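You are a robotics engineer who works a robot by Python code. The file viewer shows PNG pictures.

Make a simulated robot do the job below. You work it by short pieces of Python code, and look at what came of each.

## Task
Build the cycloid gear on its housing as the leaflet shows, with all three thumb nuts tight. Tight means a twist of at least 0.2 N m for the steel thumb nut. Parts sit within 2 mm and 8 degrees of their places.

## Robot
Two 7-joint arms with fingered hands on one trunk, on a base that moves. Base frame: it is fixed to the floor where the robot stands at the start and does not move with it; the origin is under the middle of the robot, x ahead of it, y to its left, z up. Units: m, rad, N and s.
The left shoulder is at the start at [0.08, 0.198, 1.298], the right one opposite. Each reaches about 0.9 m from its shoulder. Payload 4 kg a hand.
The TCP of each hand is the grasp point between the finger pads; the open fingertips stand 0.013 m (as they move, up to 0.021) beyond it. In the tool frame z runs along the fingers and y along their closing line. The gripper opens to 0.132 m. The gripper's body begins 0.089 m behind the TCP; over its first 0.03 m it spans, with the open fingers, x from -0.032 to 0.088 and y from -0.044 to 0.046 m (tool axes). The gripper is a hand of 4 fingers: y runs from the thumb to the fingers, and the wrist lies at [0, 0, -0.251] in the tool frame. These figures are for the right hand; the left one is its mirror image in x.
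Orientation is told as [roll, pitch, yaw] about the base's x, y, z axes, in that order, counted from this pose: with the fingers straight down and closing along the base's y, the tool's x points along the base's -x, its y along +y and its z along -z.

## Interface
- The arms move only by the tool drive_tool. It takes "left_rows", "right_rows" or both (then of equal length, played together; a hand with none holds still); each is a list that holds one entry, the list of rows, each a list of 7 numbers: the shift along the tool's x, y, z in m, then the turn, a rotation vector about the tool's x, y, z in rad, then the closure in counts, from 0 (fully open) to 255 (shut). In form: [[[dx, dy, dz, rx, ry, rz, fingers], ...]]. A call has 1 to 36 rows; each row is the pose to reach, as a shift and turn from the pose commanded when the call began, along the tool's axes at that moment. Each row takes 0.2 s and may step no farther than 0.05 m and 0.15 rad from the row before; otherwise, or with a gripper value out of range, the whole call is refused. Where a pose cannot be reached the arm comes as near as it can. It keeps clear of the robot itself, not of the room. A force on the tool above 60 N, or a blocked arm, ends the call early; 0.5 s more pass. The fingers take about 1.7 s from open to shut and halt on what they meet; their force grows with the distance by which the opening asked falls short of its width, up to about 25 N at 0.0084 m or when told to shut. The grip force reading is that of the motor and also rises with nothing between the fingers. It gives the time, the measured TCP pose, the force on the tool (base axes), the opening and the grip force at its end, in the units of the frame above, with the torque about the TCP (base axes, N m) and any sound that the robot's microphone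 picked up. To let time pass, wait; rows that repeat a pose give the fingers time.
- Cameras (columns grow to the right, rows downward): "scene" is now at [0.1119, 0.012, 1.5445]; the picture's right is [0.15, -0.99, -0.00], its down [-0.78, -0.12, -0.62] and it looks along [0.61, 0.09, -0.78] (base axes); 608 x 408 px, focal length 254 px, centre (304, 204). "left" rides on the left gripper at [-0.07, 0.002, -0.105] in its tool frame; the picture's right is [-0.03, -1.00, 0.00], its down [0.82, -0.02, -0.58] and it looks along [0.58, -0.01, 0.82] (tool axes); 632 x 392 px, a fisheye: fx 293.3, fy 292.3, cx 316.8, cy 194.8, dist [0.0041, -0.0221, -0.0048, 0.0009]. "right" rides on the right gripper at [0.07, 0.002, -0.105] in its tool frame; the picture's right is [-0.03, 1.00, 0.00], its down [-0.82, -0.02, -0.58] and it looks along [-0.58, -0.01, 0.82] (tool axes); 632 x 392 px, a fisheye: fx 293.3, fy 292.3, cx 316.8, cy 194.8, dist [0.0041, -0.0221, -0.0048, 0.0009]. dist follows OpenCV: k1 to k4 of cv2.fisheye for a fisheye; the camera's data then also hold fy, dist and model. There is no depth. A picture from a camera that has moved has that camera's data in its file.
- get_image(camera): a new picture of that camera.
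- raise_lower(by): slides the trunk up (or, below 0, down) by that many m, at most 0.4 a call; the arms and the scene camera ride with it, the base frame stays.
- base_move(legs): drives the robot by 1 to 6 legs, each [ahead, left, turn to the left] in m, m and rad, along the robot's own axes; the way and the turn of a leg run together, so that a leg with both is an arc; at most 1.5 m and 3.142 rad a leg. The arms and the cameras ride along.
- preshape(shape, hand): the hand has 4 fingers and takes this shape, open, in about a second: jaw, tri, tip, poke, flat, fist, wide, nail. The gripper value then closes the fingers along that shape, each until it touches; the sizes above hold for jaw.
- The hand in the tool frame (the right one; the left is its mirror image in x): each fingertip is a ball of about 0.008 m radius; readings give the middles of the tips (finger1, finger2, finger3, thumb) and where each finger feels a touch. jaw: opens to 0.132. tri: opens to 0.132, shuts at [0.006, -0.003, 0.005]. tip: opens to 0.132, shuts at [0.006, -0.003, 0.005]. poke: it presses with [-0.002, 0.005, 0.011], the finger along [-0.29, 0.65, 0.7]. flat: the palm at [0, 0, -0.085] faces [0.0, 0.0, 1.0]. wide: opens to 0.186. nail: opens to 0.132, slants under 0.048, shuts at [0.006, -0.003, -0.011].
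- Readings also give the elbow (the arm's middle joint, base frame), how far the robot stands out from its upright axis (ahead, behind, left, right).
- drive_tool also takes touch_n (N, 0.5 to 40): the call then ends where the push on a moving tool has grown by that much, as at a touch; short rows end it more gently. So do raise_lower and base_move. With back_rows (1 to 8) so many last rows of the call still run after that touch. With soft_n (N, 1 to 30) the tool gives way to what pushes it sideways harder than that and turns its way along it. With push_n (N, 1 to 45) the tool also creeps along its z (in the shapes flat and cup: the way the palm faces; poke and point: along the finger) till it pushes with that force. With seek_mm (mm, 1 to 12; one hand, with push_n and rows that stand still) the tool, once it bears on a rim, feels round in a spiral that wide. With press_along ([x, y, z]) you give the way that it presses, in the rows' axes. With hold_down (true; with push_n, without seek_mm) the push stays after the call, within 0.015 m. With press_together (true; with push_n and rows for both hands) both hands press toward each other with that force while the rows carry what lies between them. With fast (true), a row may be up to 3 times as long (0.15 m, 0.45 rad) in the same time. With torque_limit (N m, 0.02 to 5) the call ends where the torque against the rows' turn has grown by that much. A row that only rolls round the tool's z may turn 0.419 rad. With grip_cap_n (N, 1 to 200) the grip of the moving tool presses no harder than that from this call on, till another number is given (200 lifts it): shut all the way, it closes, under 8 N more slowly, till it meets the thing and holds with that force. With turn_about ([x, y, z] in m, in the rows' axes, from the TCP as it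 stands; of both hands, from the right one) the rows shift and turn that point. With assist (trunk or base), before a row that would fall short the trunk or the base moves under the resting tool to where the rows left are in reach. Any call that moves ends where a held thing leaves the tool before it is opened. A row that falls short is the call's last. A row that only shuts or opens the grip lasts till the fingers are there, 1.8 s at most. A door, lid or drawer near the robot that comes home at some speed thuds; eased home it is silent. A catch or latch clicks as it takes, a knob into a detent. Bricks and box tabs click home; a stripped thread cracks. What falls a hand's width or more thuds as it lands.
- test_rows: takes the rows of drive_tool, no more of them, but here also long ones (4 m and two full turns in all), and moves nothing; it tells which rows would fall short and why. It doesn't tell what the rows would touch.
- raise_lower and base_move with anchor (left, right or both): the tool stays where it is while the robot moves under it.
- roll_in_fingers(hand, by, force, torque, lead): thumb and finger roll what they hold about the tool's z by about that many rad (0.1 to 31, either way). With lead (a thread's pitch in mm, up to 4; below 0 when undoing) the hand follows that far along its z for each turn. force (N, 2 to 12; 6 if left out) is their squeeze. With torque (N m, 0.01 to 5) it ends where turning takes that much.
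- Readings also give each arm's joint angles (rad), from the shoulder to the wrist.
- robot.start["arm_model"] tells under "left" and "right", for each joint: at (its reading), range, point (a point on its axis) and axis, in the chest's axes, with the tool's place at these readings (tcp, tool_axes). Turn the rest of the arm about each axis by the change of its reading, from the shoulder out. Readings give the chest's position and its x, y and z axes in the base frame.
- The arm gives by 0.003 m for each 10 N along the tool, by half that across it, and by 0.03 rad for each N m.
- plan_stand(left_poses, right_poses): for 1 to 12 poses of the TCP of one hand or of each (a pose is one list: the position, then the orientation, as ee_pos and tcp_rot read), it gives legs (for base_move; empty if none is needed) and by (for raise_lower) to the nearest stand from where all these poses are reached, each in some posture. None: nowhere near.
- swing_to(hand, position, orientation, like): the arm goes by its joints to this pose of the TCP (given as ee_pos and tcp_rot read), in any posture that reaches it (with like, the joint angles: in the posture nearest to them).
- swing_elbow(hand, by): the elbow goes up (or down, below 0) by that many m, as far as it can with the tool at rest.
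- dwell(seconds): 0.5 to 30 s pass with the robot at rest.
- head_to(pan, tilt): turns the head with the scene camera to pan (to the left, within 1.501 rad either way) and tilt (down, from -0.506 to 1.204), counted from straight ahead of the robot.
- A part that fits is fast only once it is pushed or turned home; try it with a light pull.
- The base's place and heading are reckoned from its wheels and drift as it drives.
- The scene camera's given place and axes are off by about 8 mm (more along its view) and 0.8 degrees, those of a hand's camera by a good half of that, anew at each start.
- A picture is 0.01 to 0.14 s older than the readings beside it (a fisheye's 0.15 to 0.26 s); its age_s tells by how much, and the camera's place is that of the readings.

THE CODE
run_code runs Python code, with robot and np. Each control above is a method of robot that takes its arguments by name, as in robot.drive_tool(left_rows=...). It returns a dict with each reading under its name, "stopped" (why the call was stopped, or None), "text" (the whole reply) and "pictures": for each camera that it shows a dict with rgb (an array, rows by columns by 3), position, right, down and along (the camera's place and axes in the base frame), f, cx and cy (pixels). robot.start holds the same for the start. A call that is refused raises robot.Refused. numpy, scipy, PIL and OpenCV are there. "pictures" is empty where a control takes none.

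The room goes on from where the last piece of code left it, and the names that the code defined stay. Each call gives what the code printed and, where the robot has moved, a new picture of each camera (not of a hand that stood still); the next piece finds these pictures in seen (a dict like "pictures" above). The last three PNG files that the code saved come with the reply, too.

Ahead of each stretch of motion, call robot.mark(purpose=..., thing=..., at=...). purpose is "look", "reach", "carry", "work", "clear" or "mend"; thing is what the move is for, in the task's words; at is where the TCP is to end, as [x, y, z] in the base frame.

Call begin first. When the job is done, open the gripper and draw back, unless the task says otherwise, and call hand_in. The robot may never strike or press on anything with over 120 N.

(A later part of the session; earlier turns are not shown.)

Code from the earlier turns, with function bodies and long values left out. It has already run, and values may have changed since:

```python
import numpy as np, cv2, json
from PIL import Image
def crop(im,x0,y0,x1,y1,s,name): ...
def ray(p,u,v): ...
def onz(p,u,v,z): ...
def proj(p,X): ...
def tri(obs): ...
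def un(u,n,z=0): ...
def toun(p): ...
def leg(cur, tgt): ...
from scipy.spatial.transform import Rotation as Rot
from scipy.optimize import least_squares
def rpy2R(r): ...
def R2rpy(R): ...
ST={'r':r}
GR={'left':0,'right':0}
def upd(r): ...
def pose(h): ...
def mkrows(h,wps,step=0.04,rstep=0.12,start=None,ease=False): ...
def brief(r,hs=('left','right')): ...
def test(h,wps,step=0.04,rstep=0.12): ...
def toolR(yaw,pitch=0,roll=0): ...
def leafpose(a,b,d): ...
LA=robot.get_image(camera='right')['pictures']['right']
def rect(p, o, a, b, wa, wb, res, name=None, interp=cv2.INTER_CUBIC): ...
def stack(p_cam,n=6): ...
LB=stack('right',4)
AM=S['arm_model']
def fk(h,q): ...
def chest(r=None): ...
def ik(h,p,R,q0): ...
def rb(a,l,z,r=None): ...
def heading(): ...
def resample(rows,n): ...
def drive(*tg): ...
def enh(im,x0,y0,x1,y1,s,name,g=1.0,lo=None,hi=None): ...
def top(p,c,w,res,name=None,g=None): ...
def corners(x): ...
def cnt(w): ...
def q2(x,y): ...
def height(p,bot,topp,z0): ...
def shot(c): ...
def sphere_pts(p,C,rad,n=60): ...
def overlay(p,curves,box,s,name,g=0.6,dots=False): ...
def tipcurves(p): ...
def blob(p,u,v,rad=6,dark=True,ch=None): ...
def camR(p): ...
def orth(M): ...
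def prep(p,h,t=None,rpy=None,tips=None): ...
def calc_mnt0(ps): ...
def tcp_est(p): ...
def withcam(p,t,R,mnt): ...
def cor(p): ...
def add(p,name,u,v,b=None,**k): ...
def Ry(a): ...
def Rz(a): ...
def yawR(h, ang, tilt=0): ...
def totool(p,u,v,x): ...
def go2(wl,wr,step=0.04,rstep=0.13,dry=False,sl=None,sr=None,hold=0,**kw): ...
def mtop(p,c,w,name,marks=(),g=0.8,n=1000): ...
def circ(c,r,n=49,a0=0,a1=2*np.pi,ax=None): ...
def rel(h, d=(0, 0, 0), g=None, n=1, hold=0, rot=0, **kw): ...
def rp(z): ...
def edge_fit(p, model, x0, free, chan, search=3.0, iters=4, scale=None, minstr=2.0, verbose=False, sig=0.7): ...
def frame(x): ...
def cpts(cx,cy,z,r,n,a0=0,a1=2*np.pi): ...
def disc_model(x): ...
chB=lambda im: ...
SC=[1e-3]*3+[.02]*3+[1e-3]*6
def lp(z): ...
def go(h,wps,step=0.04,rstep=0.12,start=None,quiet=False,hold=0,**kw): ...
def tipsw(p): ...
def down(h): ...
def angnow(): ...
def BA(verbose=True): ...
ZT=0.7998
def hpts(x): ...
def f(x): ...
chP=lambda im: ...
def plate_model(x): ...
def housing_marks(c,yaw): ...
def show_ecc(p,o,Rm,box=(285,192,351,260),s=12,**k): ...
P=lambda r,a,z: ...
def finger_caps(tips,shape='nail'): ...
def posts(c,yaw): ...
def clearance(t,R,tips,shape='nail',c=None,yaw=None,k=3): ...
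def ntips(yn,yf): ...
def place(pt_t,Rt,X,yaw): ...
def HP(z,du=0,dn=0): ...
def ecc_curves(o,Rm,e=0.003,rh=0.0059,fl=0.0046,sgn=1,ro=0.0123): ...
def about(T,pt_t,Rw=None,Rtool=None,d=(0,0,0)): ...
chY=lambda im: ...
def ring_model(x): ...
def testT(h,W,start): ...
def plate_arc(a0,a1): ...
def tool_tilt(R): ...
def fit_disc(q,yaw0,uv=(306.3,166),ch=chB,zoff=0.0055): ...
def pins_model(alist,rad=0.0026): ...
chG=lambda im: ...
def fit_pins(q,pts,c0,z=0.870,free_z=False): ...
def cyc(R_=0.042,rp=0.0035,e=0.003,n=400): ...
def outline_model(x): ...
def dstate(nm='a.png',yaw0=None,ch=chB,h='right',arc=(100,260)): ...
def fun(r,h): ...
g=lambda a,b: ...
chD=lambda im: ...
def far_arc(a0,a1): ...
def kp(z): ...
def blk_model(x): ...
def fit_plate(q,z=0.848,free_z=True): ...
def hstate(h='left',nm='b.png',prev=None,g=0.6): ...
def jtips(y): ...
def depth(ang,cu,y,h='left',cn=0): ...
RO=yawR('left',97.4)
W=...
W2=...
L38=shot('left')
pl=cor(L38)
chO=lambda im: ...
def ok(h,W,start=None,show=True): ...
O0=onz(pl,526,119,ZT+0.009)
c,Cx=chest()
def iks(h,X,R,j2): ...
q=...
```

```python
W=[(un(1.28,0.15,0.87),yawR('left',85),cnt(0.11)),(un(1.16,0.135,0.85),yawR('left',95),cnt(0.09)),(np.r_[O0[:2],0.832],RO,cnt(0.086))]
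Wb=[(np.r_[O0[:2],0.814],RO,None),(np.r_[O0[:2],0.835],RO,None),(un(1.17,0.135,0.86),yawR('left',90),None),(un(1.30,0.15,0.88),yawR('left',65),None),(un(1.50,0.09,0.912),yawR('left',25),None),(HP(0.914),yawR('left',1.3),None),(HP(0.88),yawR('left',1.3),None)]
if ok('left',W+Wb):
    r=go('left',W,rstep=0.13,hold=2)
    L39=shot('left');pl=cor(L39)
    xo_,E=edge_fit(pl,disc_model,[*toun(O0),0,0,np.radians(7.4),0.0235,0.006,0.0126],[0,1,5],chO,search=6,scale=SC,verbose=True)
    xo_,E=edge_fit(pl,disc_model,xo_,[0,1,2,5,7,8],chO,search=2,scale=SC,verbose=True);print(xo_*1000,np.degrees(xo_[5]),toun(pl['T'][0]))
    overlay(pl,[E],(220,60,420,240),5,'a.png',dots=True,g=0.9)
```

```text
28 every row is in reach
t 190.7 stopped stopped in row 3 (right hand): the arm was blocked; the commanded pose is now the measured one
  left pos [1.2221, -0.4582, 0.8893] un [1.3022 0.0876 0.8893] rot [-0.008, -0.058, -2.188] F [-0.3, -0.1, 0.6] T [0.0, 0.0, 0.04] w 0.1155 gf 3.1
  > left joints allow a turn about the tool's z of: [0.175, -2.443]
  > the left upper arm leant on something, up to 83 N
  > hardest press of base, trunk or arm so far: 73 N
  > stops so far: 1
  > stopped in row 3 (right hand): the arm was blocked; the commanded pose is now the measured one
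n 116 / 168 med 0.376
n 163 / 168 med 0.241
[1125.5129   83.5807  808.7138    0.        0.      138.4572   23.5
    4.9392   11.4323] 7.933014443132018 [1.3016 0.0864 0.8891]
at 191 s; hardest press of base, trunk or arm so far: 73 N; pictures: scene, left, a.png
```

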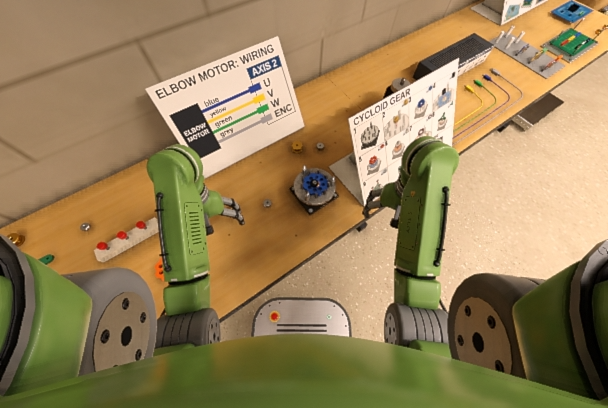

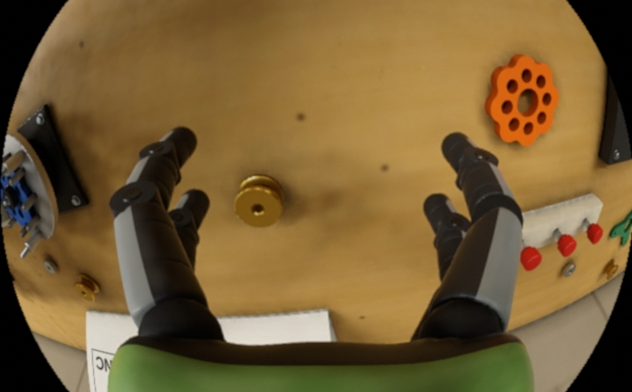

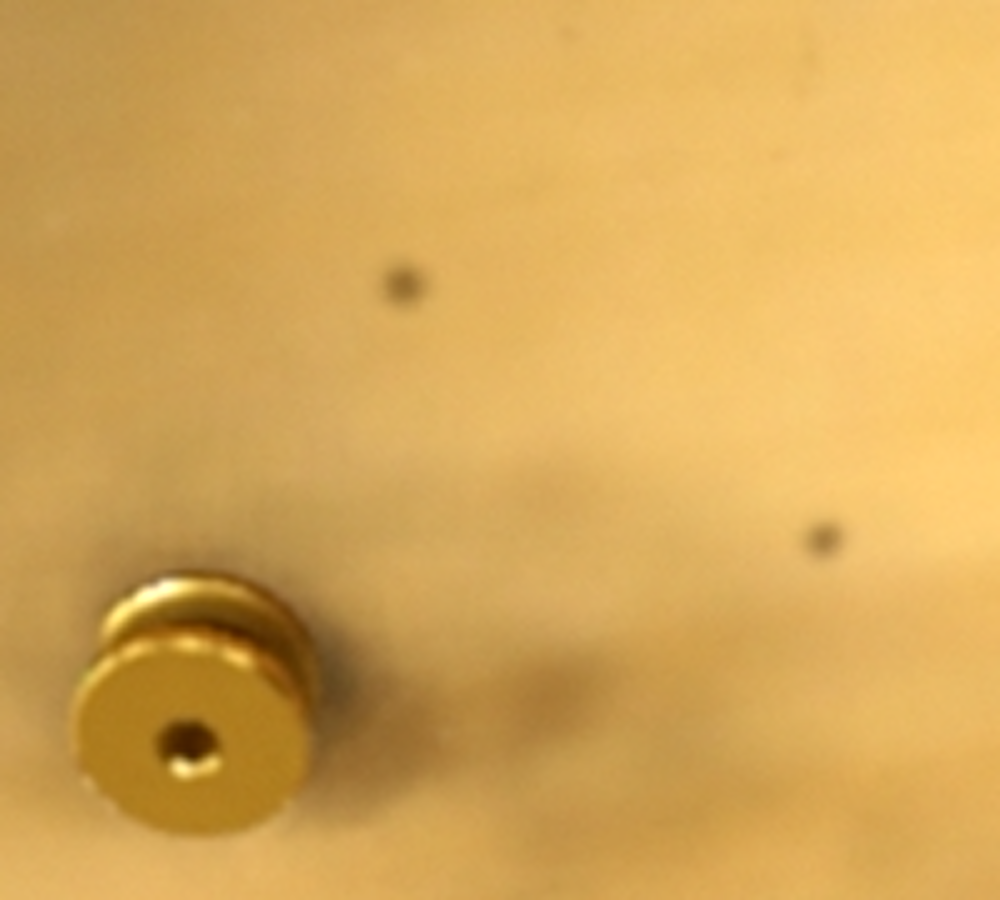

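```python
print(r['text'])
c,Cx=chest()
for h in ('left','right'):
    p,R,pts=fk(h,r[h+'_joint angles']);print(h,'chest frame',np.round(pts,3).tolist());print('  table',[toun(c+Cx@a).round(3).tolist() for a in pts])
Image.fromarray(cv2.resize(robot.get_image(camera='scene')['pictures']['scene']['rgb'],None,fx=2,fy=2,interpolation=cv2.INTER_CUBIC)).save('a.png')
```

```text
time: 190.7
left_ee_pos: [1.2221, -0.4582, 0.8893]
left_tcp_rot: [-0.008, -0.058, -2.188]
left_force: [-0.3, -0.1, 0.6]
left_ft_torque: [0.0, 0.0, 0.04]
left_width: 0.1155
left_grip_force: 3.1
left_shape: jaw
left_fingertips: [[-0.0178, 0.0639, 0.0056], [0.0181, 0.0649, 0.0059], [0.0185, -0.064, 0.0061], [-0.0179, -0.0649, 0.0054]]
left_joint angles: [0.155, -0.717, 1.161, 1.541, 1.918, 2.791, 0.593]
left_elbow: [1.003, -0.6356, 1.0508]
right_ee_pos: [1.4854, -0.8448, 0.9098]
right_tcp_rot: [0.004, -0.001, 0.18]
right_force: [0.6, -0.1, 0.6]
right_ft_torque: [-0.02, -0.04, -0.01]
right_width: 0.0839
right_grip_force: 0.0
right_shape: jaw
right_fingertips: [[0.0178, 0.0501, 0.0048], [-0.0175, 0.0499, 0.0051], [-0.0179, -0.0495, 0.0063], [0.018, -0.051, 0.0052]]
right_joint angles: [0.112, -0.689, 1.199, 1.532, 1.922, 2.784, 0.606]
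right_elbow: [1.2277, -0.9673, 1.0568]
left joints allow a turn about the tool's z of: [0.175, -2.443]
the left upper arm leant on something, up to 83 N
trunk travel left (down, up): [-0.723, 0.117]
robot x, y, heading: [1.0431, -0.8474, 0.548]
stands out: [0.428, 0.275, 0.32, 0.308]
chest position: [1.0464, -0.8451, 1.3111]
chest axes: [[0.8528, 0.5222, -0.0007], [-0.5222, 0.8528, 0.0002], [0.0007, 0.0002, 1.0]]
head pan, tilt: [0.002, 1.1]
hardest press of base, trunk or arm so far: 73 N
stops so far: 1
stopped in row 3 (right hand): the arm was blocked; the commanded pose is now the measured one
left chest frame [[0.079, 0.198, 0.1], [0.079, 0.198, 0.0], [-0.03, 0.181, -0.127], [0.074, 0.197, -0.263], [0.176, 0.213, -0.256], [0.364, 0.242, -0.173], [0.36, 0.241, -0.243]]
  table [[1.183, -0.161, 1.411], [1.183, -0.161, 1.311], [1.136, -0.261, 1.185], [1.18, -0.166, 1.049], [1.225, -0.072, 1.055], [1.306, 0.1, 1.138], [1.304, 0.096, 1.068]]
right chest frame [[0.079, -0.198, 0.1], [0.079, -0.198, 0.0], [-0.027, -0.186, -0.129], [0.086, -0.198, -0.258], [0.189, -0.21, -0.246], [0.372, -0.23, -0.152], [0.373, -0.23, -0.222]]
  table [[1.51, -0.383, 1.411], [1.51, -0.382, 1.311], [1.441, -0.464, 1.182], [1.514, -0.377, 1.053], [1.581, -0.299, 1.065], [1.702, -0.158, 1.159], [1.701, -0.158, 1.089]]
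at 191 s; hardest press of base, trunk or arm so far: 73 N; pictures: a.png
```

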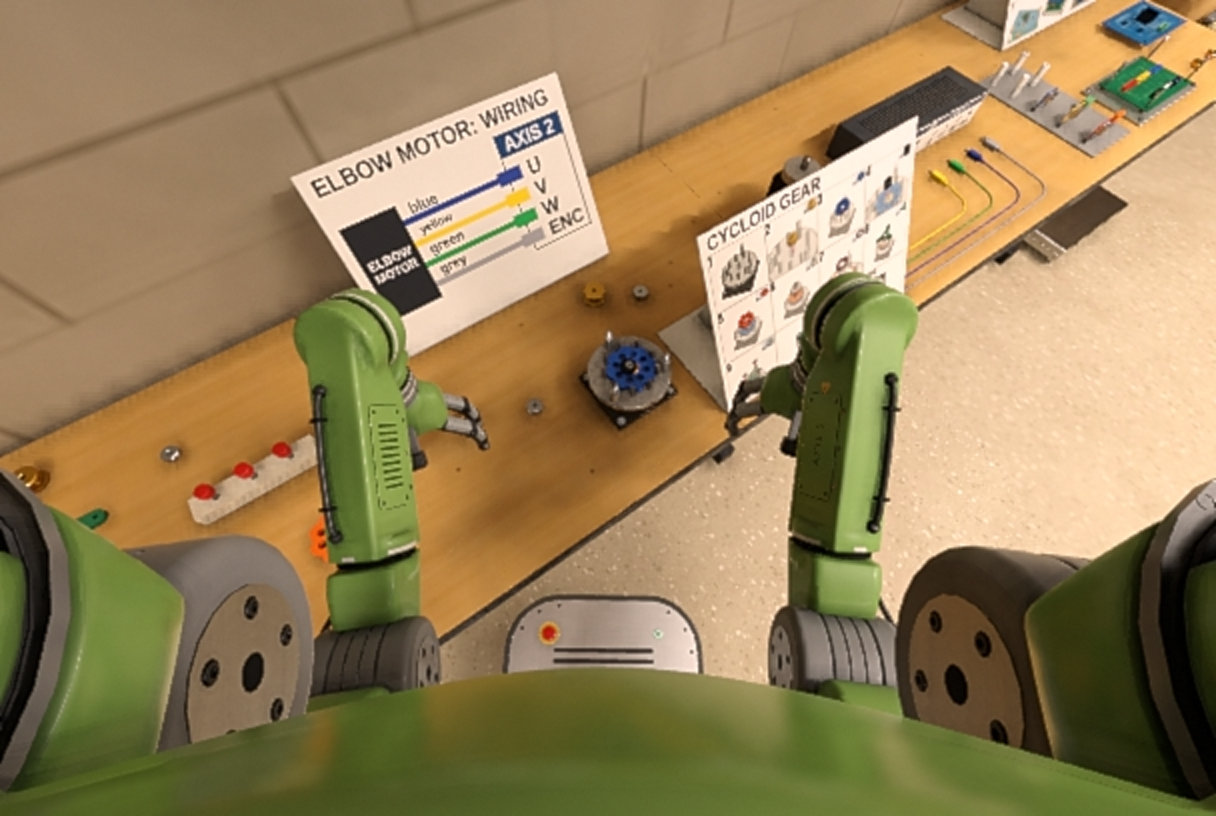

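```python
def j3(r=None):
    r=r or ST['r']
    for h in ('left','right'): print(' ',h,r[h+'_joint angles'],'j3 at',fk(h,r[h+'_joint angles'])[2][2].round(3))
an=angnow()
wl=[(rb(0.40,0.225,0.893),yawR('left',an+20),None,0.012),(rb(0.48,0.21,0.90),yawR('left',an+15),cnt(0.1),0.025)]
wr=[(rb(0.385,-0.205,0.912),yawR('right',an-14),None,0.008),(rb(0.44,-0.17,0.918),yawR('right',an+5),cnt(0.09),0.02)]
a=mkrows('left',wl);b=mkrows('right',wr);n=max(len(a),len(b));q=robot.test_rows(left_rows=[resample(a,n)],right_rows=[resample(b,n)]);print(q['text'],toun(wr[1][0]))
if 'every row' in q['text']:
    robot.mark(purpose="mend",thing="arms away from the column",at=list(wl[1][0]))
    r=go2(wl,wr);j3()
```

```text
every row is in reach
left fingertips at the last pose, as now bent (base frame): [[1.376, -0.475, 0.894], [1.401, -0.45, 0.894], [1.307, -0.361, 0.894], [1.282, -0.386, 0.895]]
right fingertips at the last pose, as now bent (base frame): [[1.462, -0.734, 0.913], [1.492, -0.714, 0.913], [1.55, -0.792, 0.912], [1.522, -0.815, 0.913]] [ 1.6879 -0.0725  0.918 ]
t 193.0 stopped None
  left pos [1.3411, -0.419, 0.8998] un [1.3944 0.1724 0.8998] rot [-0.005, 0.005, -2.323] F [0.3, -0.3, 0.1] T [0.0, 0.01, 0.01] w 0.0989 gf 0.1
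  right pos [1.5051, -0.764, 0.9178] un [ 1.6863 -0.074   0.9178] rot [-0.003, -0.003, 0.636] F [0.0, -0.7, -0.4] T [0.05, 0.0, -0.01] w 0.089 gf 0.2
  > left joints allow a turn about the tool's z of: [4.014, -2.443]
  > right joints allow a turn about the tool's z of: [2.618, -3.665]
  > the left upper arm leant on something, up to 57 N
  > hardest press of base, trunk or arm so far: 73 N
  > stops so far: 1
  left [0.024, -0.253, 1.007, 1.237, 2.046, 2.63, 0.724] j3 at [ 0.037  0.197 -0.162]
  right [-0.077, -0.485, 1.23, 1.267, 1.998, 2.69, 0.419] j3 at [ 0.001 -0.204 -0.148]
at 193 s; hardest press of base, trunk or arm so far: 73 N; pictures: scene, right, left
```

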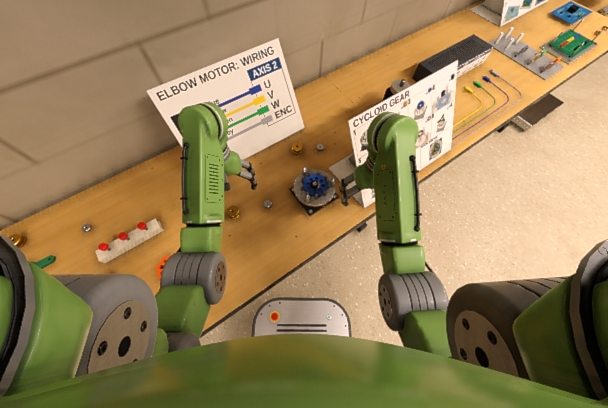

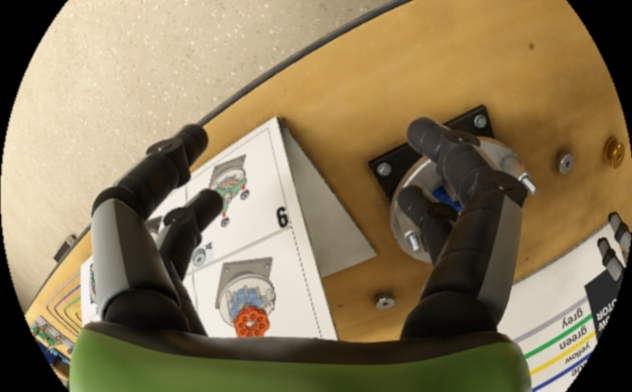

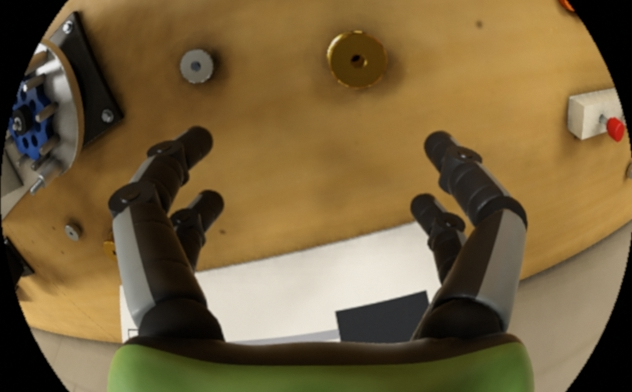

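```python
import inspect
p=shot('scene');Image.fromarray(cv2.resize(p['rgb'],None,fx=2,fy=2,interpolation=cv2.INTER_CUBIC)).save('s.png')
brief(ST['r']);j3()
print(ST['r']['robot x, y, heading'],toun(list(ST['r']['robot x, y, heading'][:2])+[0]),angnow())
print(ST['r']['text'])
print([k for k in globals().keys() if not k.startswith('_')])
```

```text
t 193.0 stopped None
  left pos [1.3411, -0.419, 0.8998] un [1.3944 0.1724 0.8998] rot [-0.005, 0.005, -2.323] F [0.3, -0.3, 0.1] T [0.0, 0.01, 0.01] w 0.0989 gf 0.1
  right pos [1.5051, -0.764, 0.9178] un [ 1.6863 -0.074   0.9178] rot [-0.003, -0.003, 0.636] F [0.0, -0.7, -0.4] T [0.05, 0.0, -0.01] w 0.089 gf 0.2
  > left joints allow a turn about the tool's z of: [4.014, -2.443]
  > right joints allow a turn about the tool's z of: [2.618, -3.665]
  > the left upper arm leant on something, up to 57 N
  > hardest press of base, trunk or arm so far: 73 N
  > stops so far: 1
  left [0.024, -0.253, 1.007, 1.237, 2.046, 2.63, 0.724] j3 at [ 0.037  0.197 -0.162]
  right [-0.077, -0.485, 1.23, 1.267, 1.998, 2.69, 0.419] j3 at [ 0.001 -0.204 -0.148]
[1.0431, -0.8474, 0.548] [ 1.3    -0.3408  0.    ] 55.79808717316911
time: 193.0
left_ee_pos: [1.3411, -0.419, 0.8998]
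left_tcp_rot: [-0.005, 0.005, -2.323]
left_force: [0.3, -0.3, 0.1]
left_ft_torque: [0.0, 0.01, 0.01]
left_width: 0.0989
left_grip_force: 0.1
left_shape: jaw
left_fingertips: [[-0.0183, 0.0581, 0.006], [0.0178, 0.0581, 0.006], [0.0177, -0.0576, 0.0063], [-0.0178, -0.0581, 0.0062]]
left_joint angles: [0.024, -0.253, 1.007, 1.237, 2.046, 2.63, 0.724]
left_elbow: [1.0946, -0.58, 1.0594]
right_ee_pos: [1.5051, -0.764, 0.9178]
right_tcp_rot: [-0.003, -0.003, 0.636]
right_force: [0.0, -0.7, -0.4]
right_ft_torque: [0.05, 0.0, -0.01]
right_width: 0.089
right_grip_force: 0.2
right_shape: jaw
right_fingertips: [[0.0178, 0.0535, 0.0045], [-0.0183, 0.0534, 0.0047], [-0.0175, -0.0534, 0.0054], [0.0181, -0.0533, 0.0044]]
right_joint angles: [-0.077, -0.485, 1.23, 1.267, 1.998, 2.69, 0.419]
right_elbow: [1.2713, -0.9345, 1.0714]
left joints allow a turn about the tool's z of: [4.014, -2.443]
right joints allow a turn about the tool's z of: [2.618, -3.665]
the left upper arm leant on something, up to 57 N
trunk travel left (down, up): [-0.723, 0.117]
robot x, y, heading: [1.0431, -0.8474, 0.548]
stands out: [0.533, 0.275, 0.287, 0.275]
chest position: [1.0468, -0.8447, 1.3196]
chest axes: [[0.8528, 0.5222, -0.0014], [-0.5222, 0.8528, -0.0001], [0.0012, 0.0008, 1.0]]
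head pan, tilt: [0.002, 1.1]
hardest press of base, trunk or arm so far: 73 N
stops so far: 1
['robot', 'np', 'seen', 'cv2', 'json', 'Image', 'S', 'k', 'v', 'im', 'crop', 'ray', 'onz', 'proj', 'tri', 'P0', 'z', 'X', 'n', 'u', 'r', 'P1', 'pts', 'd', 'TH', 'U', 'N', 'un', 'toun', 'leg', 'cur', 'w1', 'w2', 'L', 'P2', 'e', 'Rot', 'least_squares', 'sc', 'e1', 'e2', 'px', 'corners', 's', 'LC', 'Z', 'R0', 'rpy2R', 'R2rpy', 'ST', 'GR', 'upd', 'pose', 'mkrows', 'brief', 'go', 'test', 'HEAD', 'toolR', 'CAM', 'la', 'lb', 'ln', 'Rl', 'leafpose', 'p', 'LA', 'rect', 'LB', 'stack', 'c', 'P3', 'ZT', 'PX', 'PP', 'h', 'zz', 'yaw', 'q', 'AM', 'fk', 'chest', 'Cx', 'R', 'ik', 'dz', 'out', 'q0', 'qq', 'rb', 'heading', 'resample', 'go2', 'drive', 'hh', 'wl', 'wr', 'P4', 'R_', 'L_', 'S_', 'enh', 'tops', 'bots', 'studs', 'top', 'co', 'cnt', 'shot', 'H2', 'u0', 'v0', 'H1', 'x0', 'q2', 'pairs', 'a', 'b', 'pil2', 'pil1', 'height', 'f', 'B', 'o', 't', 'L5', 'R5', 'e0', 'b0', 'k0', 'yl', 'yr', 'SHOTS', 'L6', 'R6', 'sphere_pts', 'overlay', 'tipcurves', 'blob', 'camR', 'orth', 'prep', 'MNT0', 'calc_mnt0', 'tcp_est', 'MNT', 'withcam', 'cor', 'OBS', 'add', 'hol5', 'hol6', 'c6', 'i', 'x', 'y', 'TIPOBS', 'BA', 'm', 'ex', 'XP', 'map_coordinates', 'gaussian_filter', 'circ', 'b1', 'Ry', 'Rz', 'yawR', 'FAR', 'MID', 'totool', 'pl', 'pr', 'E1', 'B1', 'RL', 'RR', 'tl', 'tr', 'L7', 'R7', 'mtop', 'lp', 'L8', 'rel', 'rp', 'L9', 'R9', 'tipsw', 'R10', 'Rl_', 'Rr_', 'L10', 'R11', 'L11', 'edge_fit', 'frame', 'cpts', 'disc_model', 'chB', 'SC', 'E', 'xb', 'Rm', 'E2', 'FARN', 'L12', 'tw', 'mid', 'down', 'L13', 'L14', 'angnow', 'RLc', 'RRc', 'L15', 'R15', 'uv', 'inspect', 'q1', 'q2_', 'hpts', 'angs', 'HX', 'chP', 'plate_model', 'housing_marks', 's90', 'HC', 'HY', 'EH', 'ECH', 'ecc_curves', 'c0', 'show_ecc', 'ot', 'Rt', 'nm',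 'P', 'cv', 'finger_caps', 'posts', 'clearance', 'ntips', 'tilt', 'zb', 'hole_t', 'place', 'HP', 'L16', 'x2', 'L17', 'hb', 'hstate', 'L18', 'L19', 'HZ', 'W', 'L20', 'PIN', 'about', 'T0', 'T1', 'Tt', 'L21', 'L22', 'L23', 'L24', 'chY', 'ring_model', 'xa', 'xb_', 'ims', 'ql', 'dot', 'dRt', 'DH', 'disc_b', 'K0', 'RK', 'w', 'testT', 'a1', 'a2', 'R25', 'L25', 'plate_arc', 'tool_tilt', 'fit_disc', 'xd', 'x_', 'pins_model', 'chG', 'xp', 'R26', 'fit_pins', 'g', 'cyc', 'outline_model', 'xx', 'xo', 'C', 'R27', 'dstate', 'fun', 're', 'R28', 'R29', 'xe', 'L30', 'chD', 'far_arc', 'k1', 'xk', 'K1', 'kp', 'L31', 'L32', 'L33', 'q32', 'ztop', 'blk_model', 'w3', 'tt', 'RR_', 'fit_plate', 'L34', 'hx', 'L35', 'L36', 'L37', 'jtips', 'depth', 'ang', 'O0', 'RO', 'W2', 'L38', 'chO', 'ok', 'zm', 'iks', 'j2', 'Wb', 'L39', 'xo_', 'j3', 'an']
at 193 s; hardest press of base, trunk or arm so far: 73 N; pictures: s.png
```

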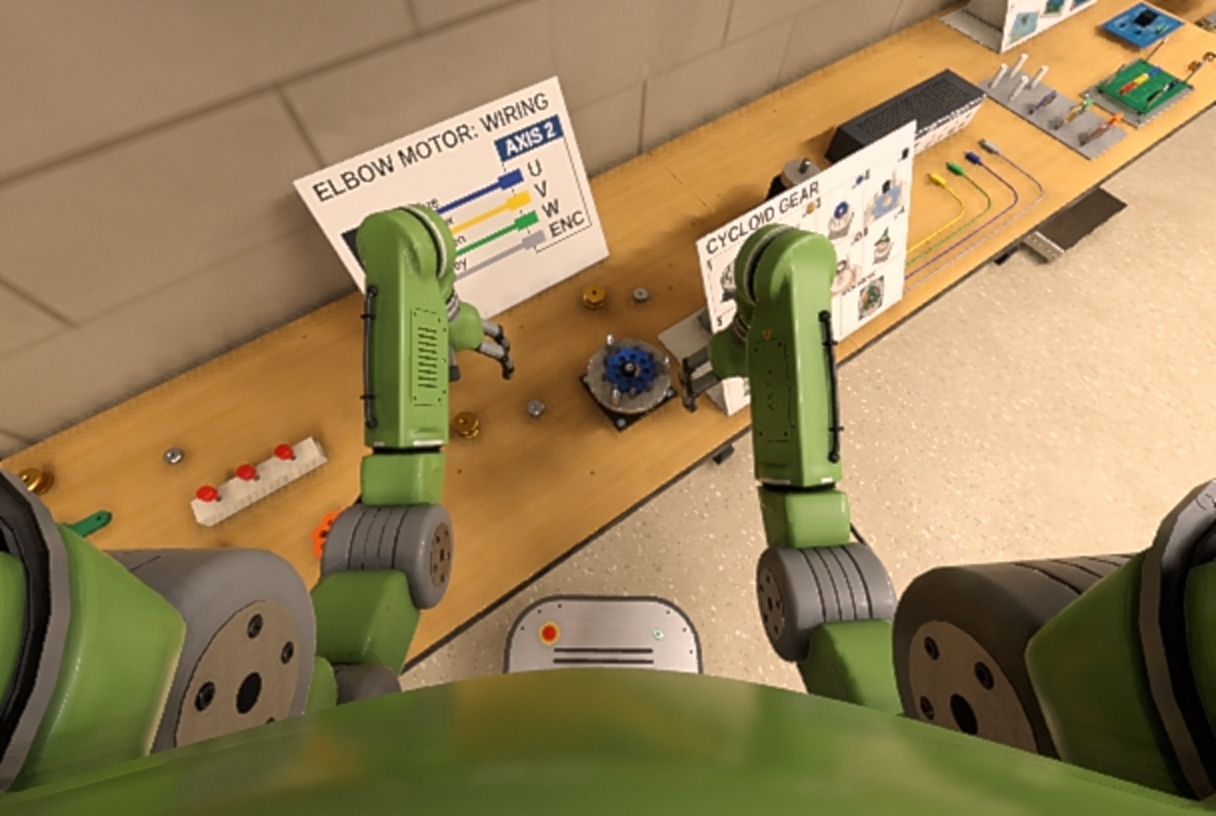

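```python
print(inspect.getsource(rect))
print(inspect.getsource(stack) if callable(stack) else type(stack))
print(type(LA),type(LB))
import os
print([f for f in os.listdir('.') if f.endswith('.png')])
for nm_,pp in (('la',LA),('lb',LB)):
    if isinstance(pp,dict) and 'rgb' in pp: Image.fromarray(cv2.resize(pp['rgb'],None,fx=2.2,fy=2.2,interpolation=cv2.INTER_CUBIC)).save(nm_+'.png')
```

```text
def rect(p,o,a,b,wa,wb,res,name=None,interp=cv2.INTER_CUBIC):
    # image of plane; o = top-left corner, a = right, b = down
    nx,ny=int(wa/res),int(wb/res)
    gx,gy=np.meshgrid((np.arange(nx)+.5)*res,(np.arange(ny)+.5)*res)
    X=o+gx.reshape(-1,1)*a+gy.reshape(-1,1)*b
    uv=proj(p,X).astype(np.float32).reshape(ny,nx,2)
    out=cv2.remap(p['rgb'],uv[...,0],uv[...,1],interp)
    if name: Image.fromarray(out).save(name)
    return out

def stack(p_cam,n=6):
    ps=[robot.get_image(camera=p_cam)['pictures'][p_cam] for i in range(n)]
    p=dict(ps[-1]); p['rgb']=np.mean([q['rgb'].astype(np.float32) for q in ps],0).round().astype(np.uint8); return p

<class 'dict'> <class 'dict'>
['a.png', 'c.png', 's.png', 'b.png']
at 193 s; hardest press of base, trunk or arm so far: 73 N; pictures: la.png, lb.png
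```

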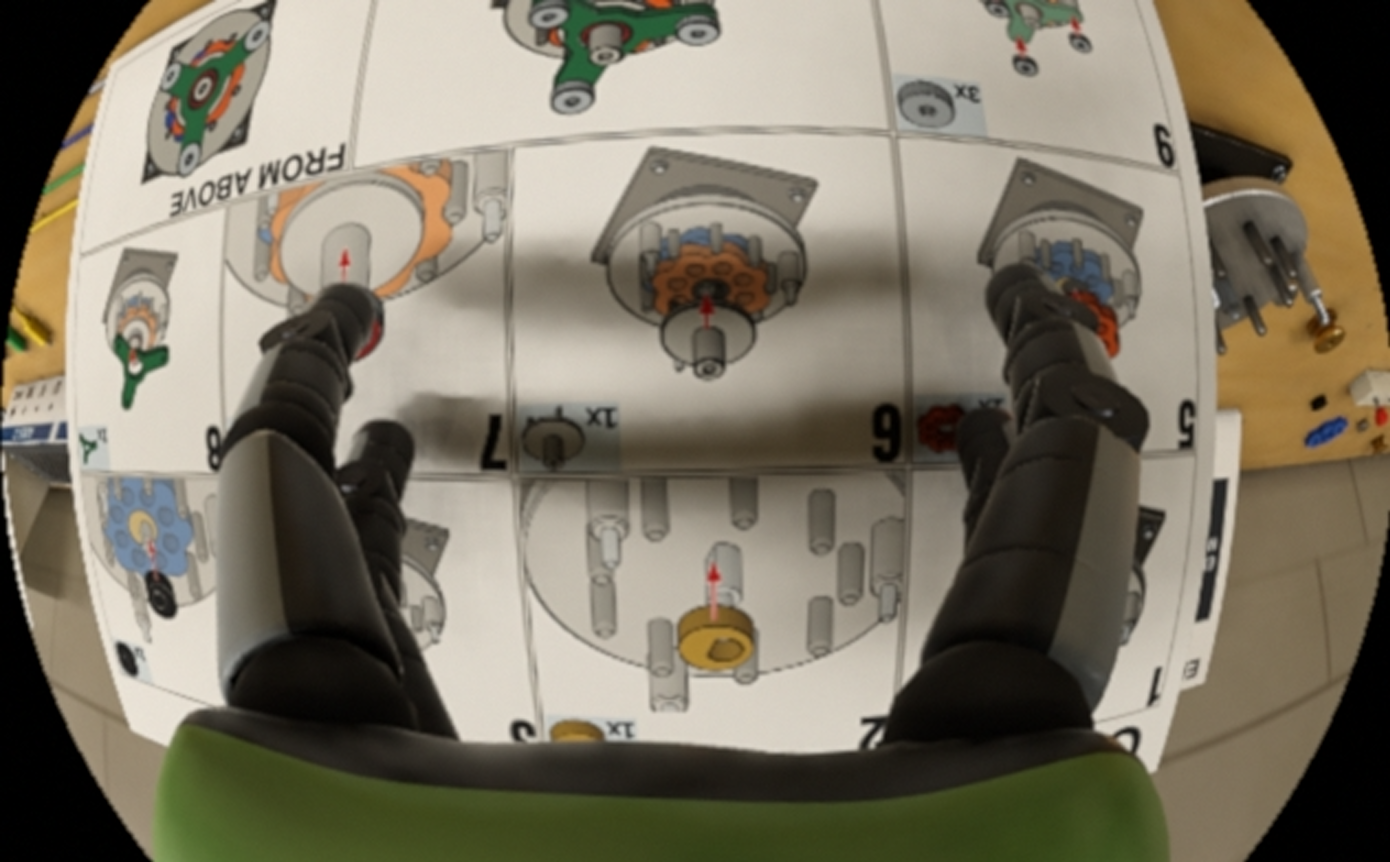

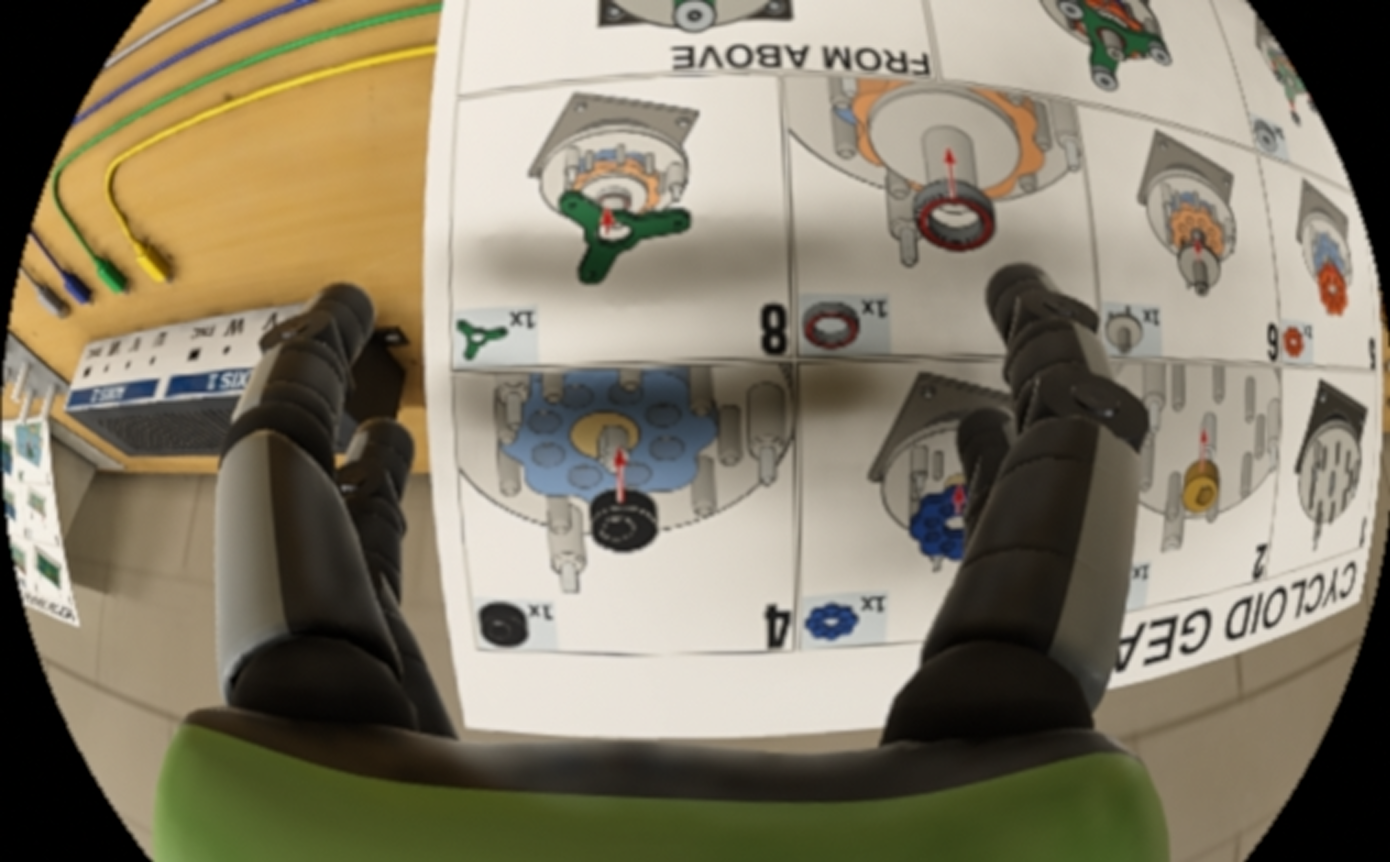

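```python
robot.mark(purpose='reach',thing='orange disc and output carrier',at=[float(x) for x in un(1.134,0.069,0.918)])
r=drive((0.80,-0.26,np.radians(-25)));j3()
R40=shot('right');L40=shot('left');S40=shot('scene')
```

```text
base [ 0.8002 -0.2602  0.    ] -0.43293598930828026
t 196.6 stopped None
  left pos [0.8451, -0.0995, 0.8991] un [0.8107 0.2585 0.8991] rot [-0.002, 0.004, -2.165] F [-0.4, -0.2, 1.4] T [-0.01, 0.0, 0.02] w 0.0989 gf 0.0
  right pos [1.0644, -0.412, 0.9174] un [1.1395 0.0645 0.9174] rot [0.001, 0.0, 0.797] F [0.1, -0.3, -0.6] T [-0.02, -0.01, 0.02] w 0.0889 gf 0.1
  > hardest press of base, trunk or arm so far: 73 N
  > stops so far: 1
  left [0.026, -0.253, 1.007, 1.237, 2.049, 2.63, 0.719] j3 at [ 0.037  0.196 -0.162]
  right [-0.072, -0.48, 1.229, 1.26, 2.002, 2.691, 0.415] j3 at [ 0.002 -0.203 -0.149]
at 197 s; hardest press of base, trunk or arm so far: 73 N; pictures: scene, right, left
```

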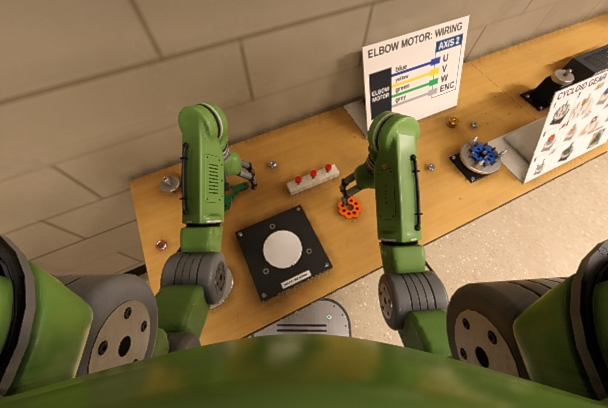

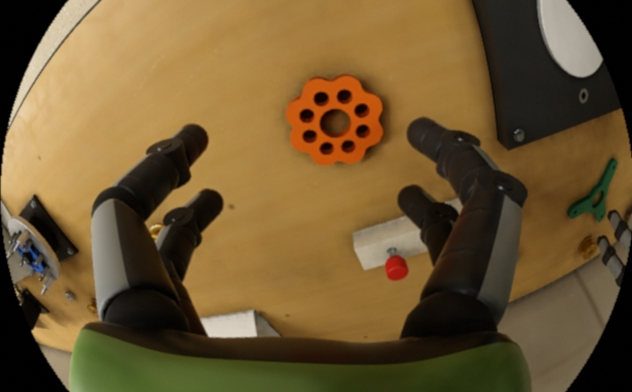

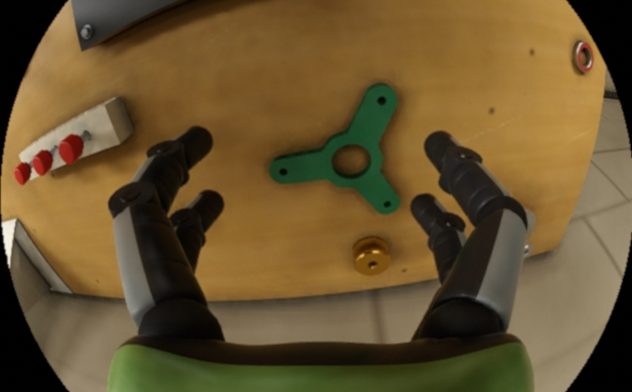

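```python
crop(S40['rgb'],130,150,300,270,7,'a.png')
```

```text
at 197 s; hardest press of base, trunk or arm so far: 73 N; pictures: a.png
```

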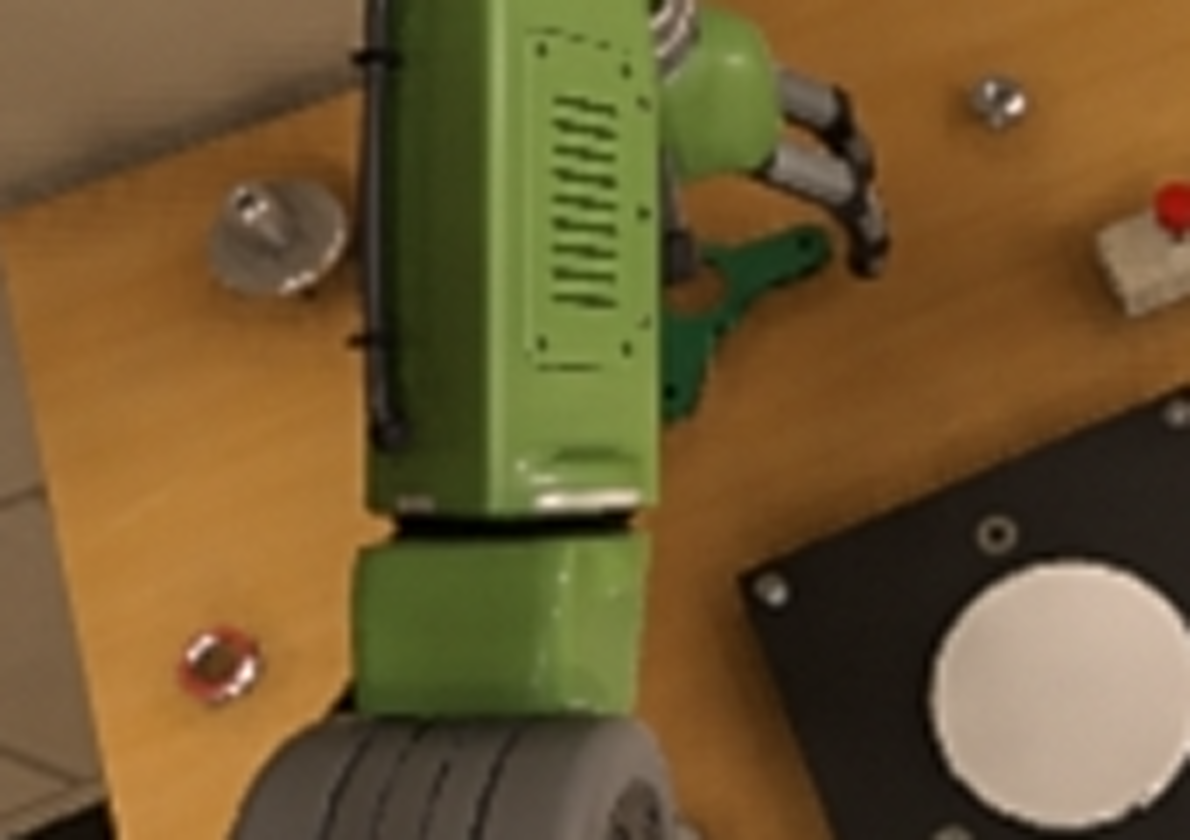

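```python
q=cor(R40);c=toun(onz(q,335,122,ZT+0.009));print(c)
h1=toun(onz(q,344,96.5,ZT+0.009));y0=np.arctan2(h1[1]-c[1],h1[0]-c[0]);print(np.degrees(y0)%45,np.linalg.norm(h1-c))
xO,E=edge_fit(q,disc_model,[c[0],c[1],ZT+0.009,0,0,y0,0.0235,0.006,0.0126],[0,1,5,6,7,8],chO,search=3,scale=SC,verbose=True);print(xO,np.degrees(xO[5])%45)
o,Rm=frame(xO)
xo2,E2=edge_fit(q,outline_model,[*xO[:5],xO[5]+np.pi/8,0.042,0.0035,0.00275],[0,1,5,7],chO,search=3,scale=[1e-3]*3+[.02]*3+[1e-3]*3,verbose=True);print(xo2,np.degrees(xo2[5])%45)
overlay(q,[proj(q,disc_model(xO)[0]),proj(q,outline_model(xo2)[0])],(275,62,395,177),8,'a.png',dots=True)
# cover
ql=cor(L40)
for zt in (0.006,0.008):
    P=[toun(onz(ql,*uv,ZT+zt)) for uv in [(351.5,160.5),(381.5,100),(283,171.5),(387.5,204)]]
    print(zt,P[0],[(round(np.linalg.norm(a-P[0]),4),round(np.degrees(np.arctan2(*(a-P[0])[[1,0]])),1)) for a in P[1:]])
enh(L40['rgb'],260,70,420,230,6,'b.png',0.7)
print('bearing',toun(onz(ql,583,57,ZT+0.007)))
sp=S40;print('carrier scene',toun(onz(sp,170,184,0.82)),'bearing',toun(onz(sp,161.3,245,0.806)),'orange',toun(onz(sp,349,208,0.809)),'nutA',toun(onz(sp,272.8,164.5,0.808)))
```

```text
[1.1272 0.0863 0.8088]
7.177045713284656 0.022397662569451447
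n 144 / 168 med 0.188
[ 1.1275  0.0868  0.8088  0.      0.     -2.224   0.0235  0.0049  0.012 ] 7.575218759111465
n 193 / 200 med 0.248
[ 1.1273  0.0868  0.8088  0.      0.     -1.8314  0.042   0.0042  0.0027] 30.06797822114541
0.006 [0.7887 0.3019 0.8058] [(np.float64(0.055), np.float64(-118.8)), (np.float64(0.0565), np.float64(2.2)), (np.float64(0.0572), np.float64(120.8))]
0.008 [0.7889 0.3008 0.8078] [(np.float64(0.0545), np.float64(-118.8)), (np.float64(0.0559), np.float64(2.2)), (np.float64(0.0566), np.float64(120.8))]
bearing [0.5517 0.2095 0.8068]
carrier scene [0.6196 0.4263 0.82  ] bearing [0.5477 0.2298 0.806 ] orange [1.1275 0.0994 0.809 ] nutA [0.9656 0.3646 0.808 ]
at 197 s; hardest press of base, trunk or arm so far: 73 N; pictures: a.png, b.png
```

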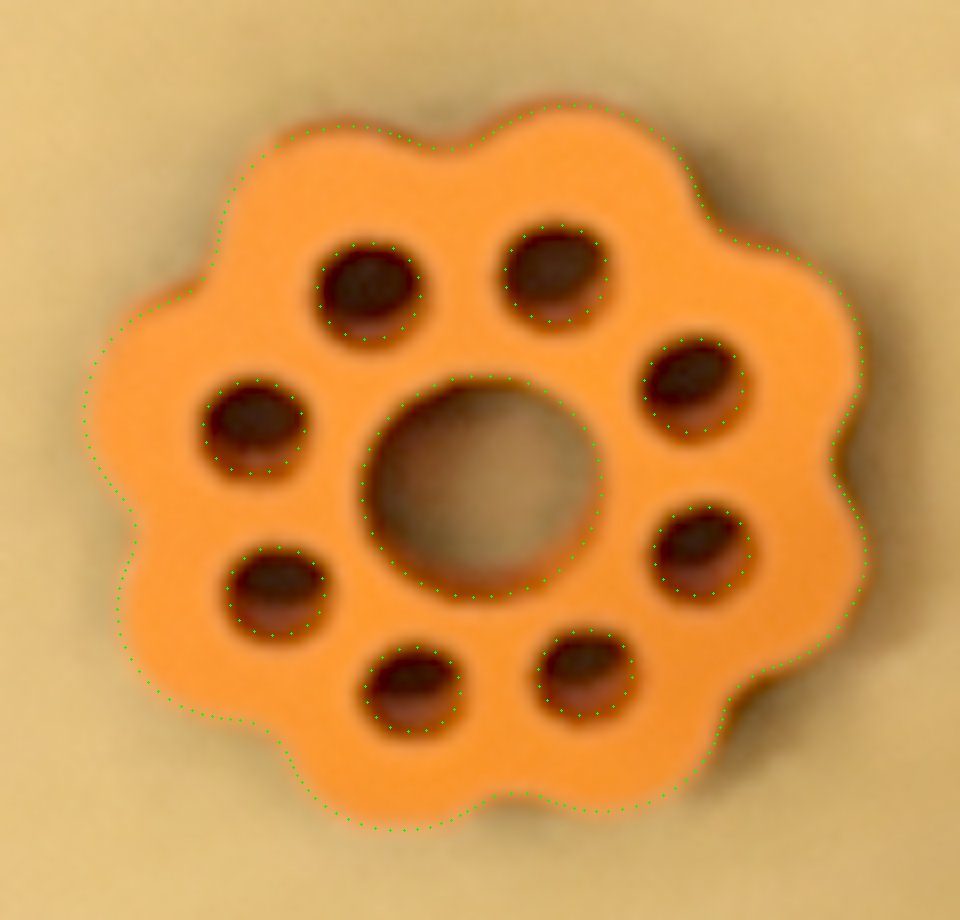

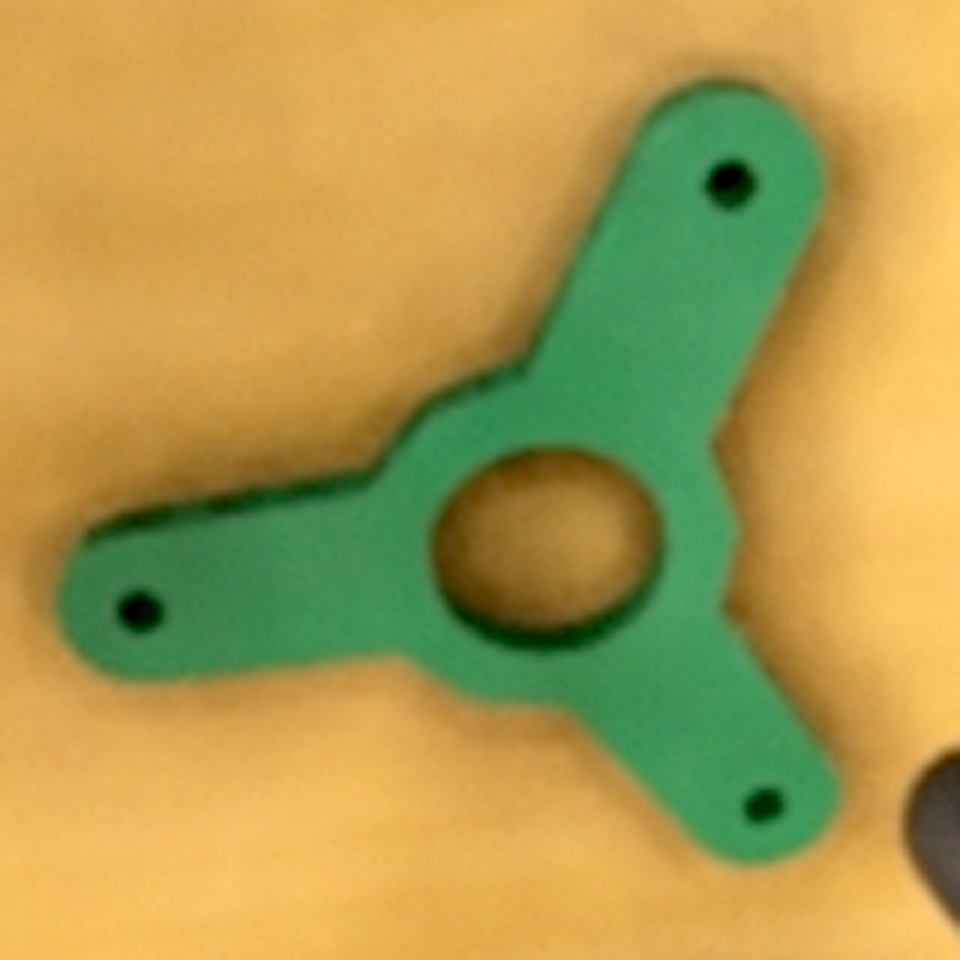

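```python
O0=np.array([1.1274,0.0868]);RO=yawR('right',52.6)
wr=[(un(O0[0],O0[1],0.86),RO,cnt(0.086)),(un(O0[0],O0[1],0.826),RO,cnt(0.086),0.02)]
wl=[(un(0.633,0.345,0.868),yawR('left',98),cnt(0.080))]
if ok('right',wr) and ok('left',wl):
    robot.mark(purpose='reach',thing='orange disc (right hand) and output carrier (left hand)',at=[float(x) for x in wr[-1][0]])
    r=go2(wl,wr);j3()
    R41=shot('right');L41=shot('left')
    enh(L41['rgb'],240,110,400,260,6,'a.png',0.6)
```

```text
5 every row is in reach
6 every row is in reach
t 198.4 stopped None
  left pos [0.7186, 0.0528, 0.8666] un [0.6326 0.3449 0.8666] rot [0.002, -0.001, -1.864] F [0.2, -0.5, 0.4] T [0.01, 0.04, -0.01] w 0.0784 gf 0.0
  right pos [1.0608, -0.3875, 0.8261] un [1.1261 0.0853 0.8261] rot [-0.003, 0.002, 0.494] F [0.3, 0.3, 0.2] T [-0.02, 0.01, -0.01] w 0.0868 gf 0.1
  > left joints allow a turn about the tool's z of: [4.014, -2.443]
  > right joints allow a turn about the tool's z of: [2.094, -4.189]
  > hardest press of base, trunk or arm so far: 73 N
  > stops so far: 1
  left [0.485, 0.023, 0.757, 1.112, 2.218, 2.421, 0.728] j3 at [ 0.083  0.199 -0.168]
  right [-0.126, -0.269, 0.782, 1.34, 2.262, 2.354, 1.035] j3 at [ 0.035 -0.203 -0.162]
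at 198 s; hardest press of base, trunk or arm so far: 73 N; pictures: scene, right, left, a.png
```

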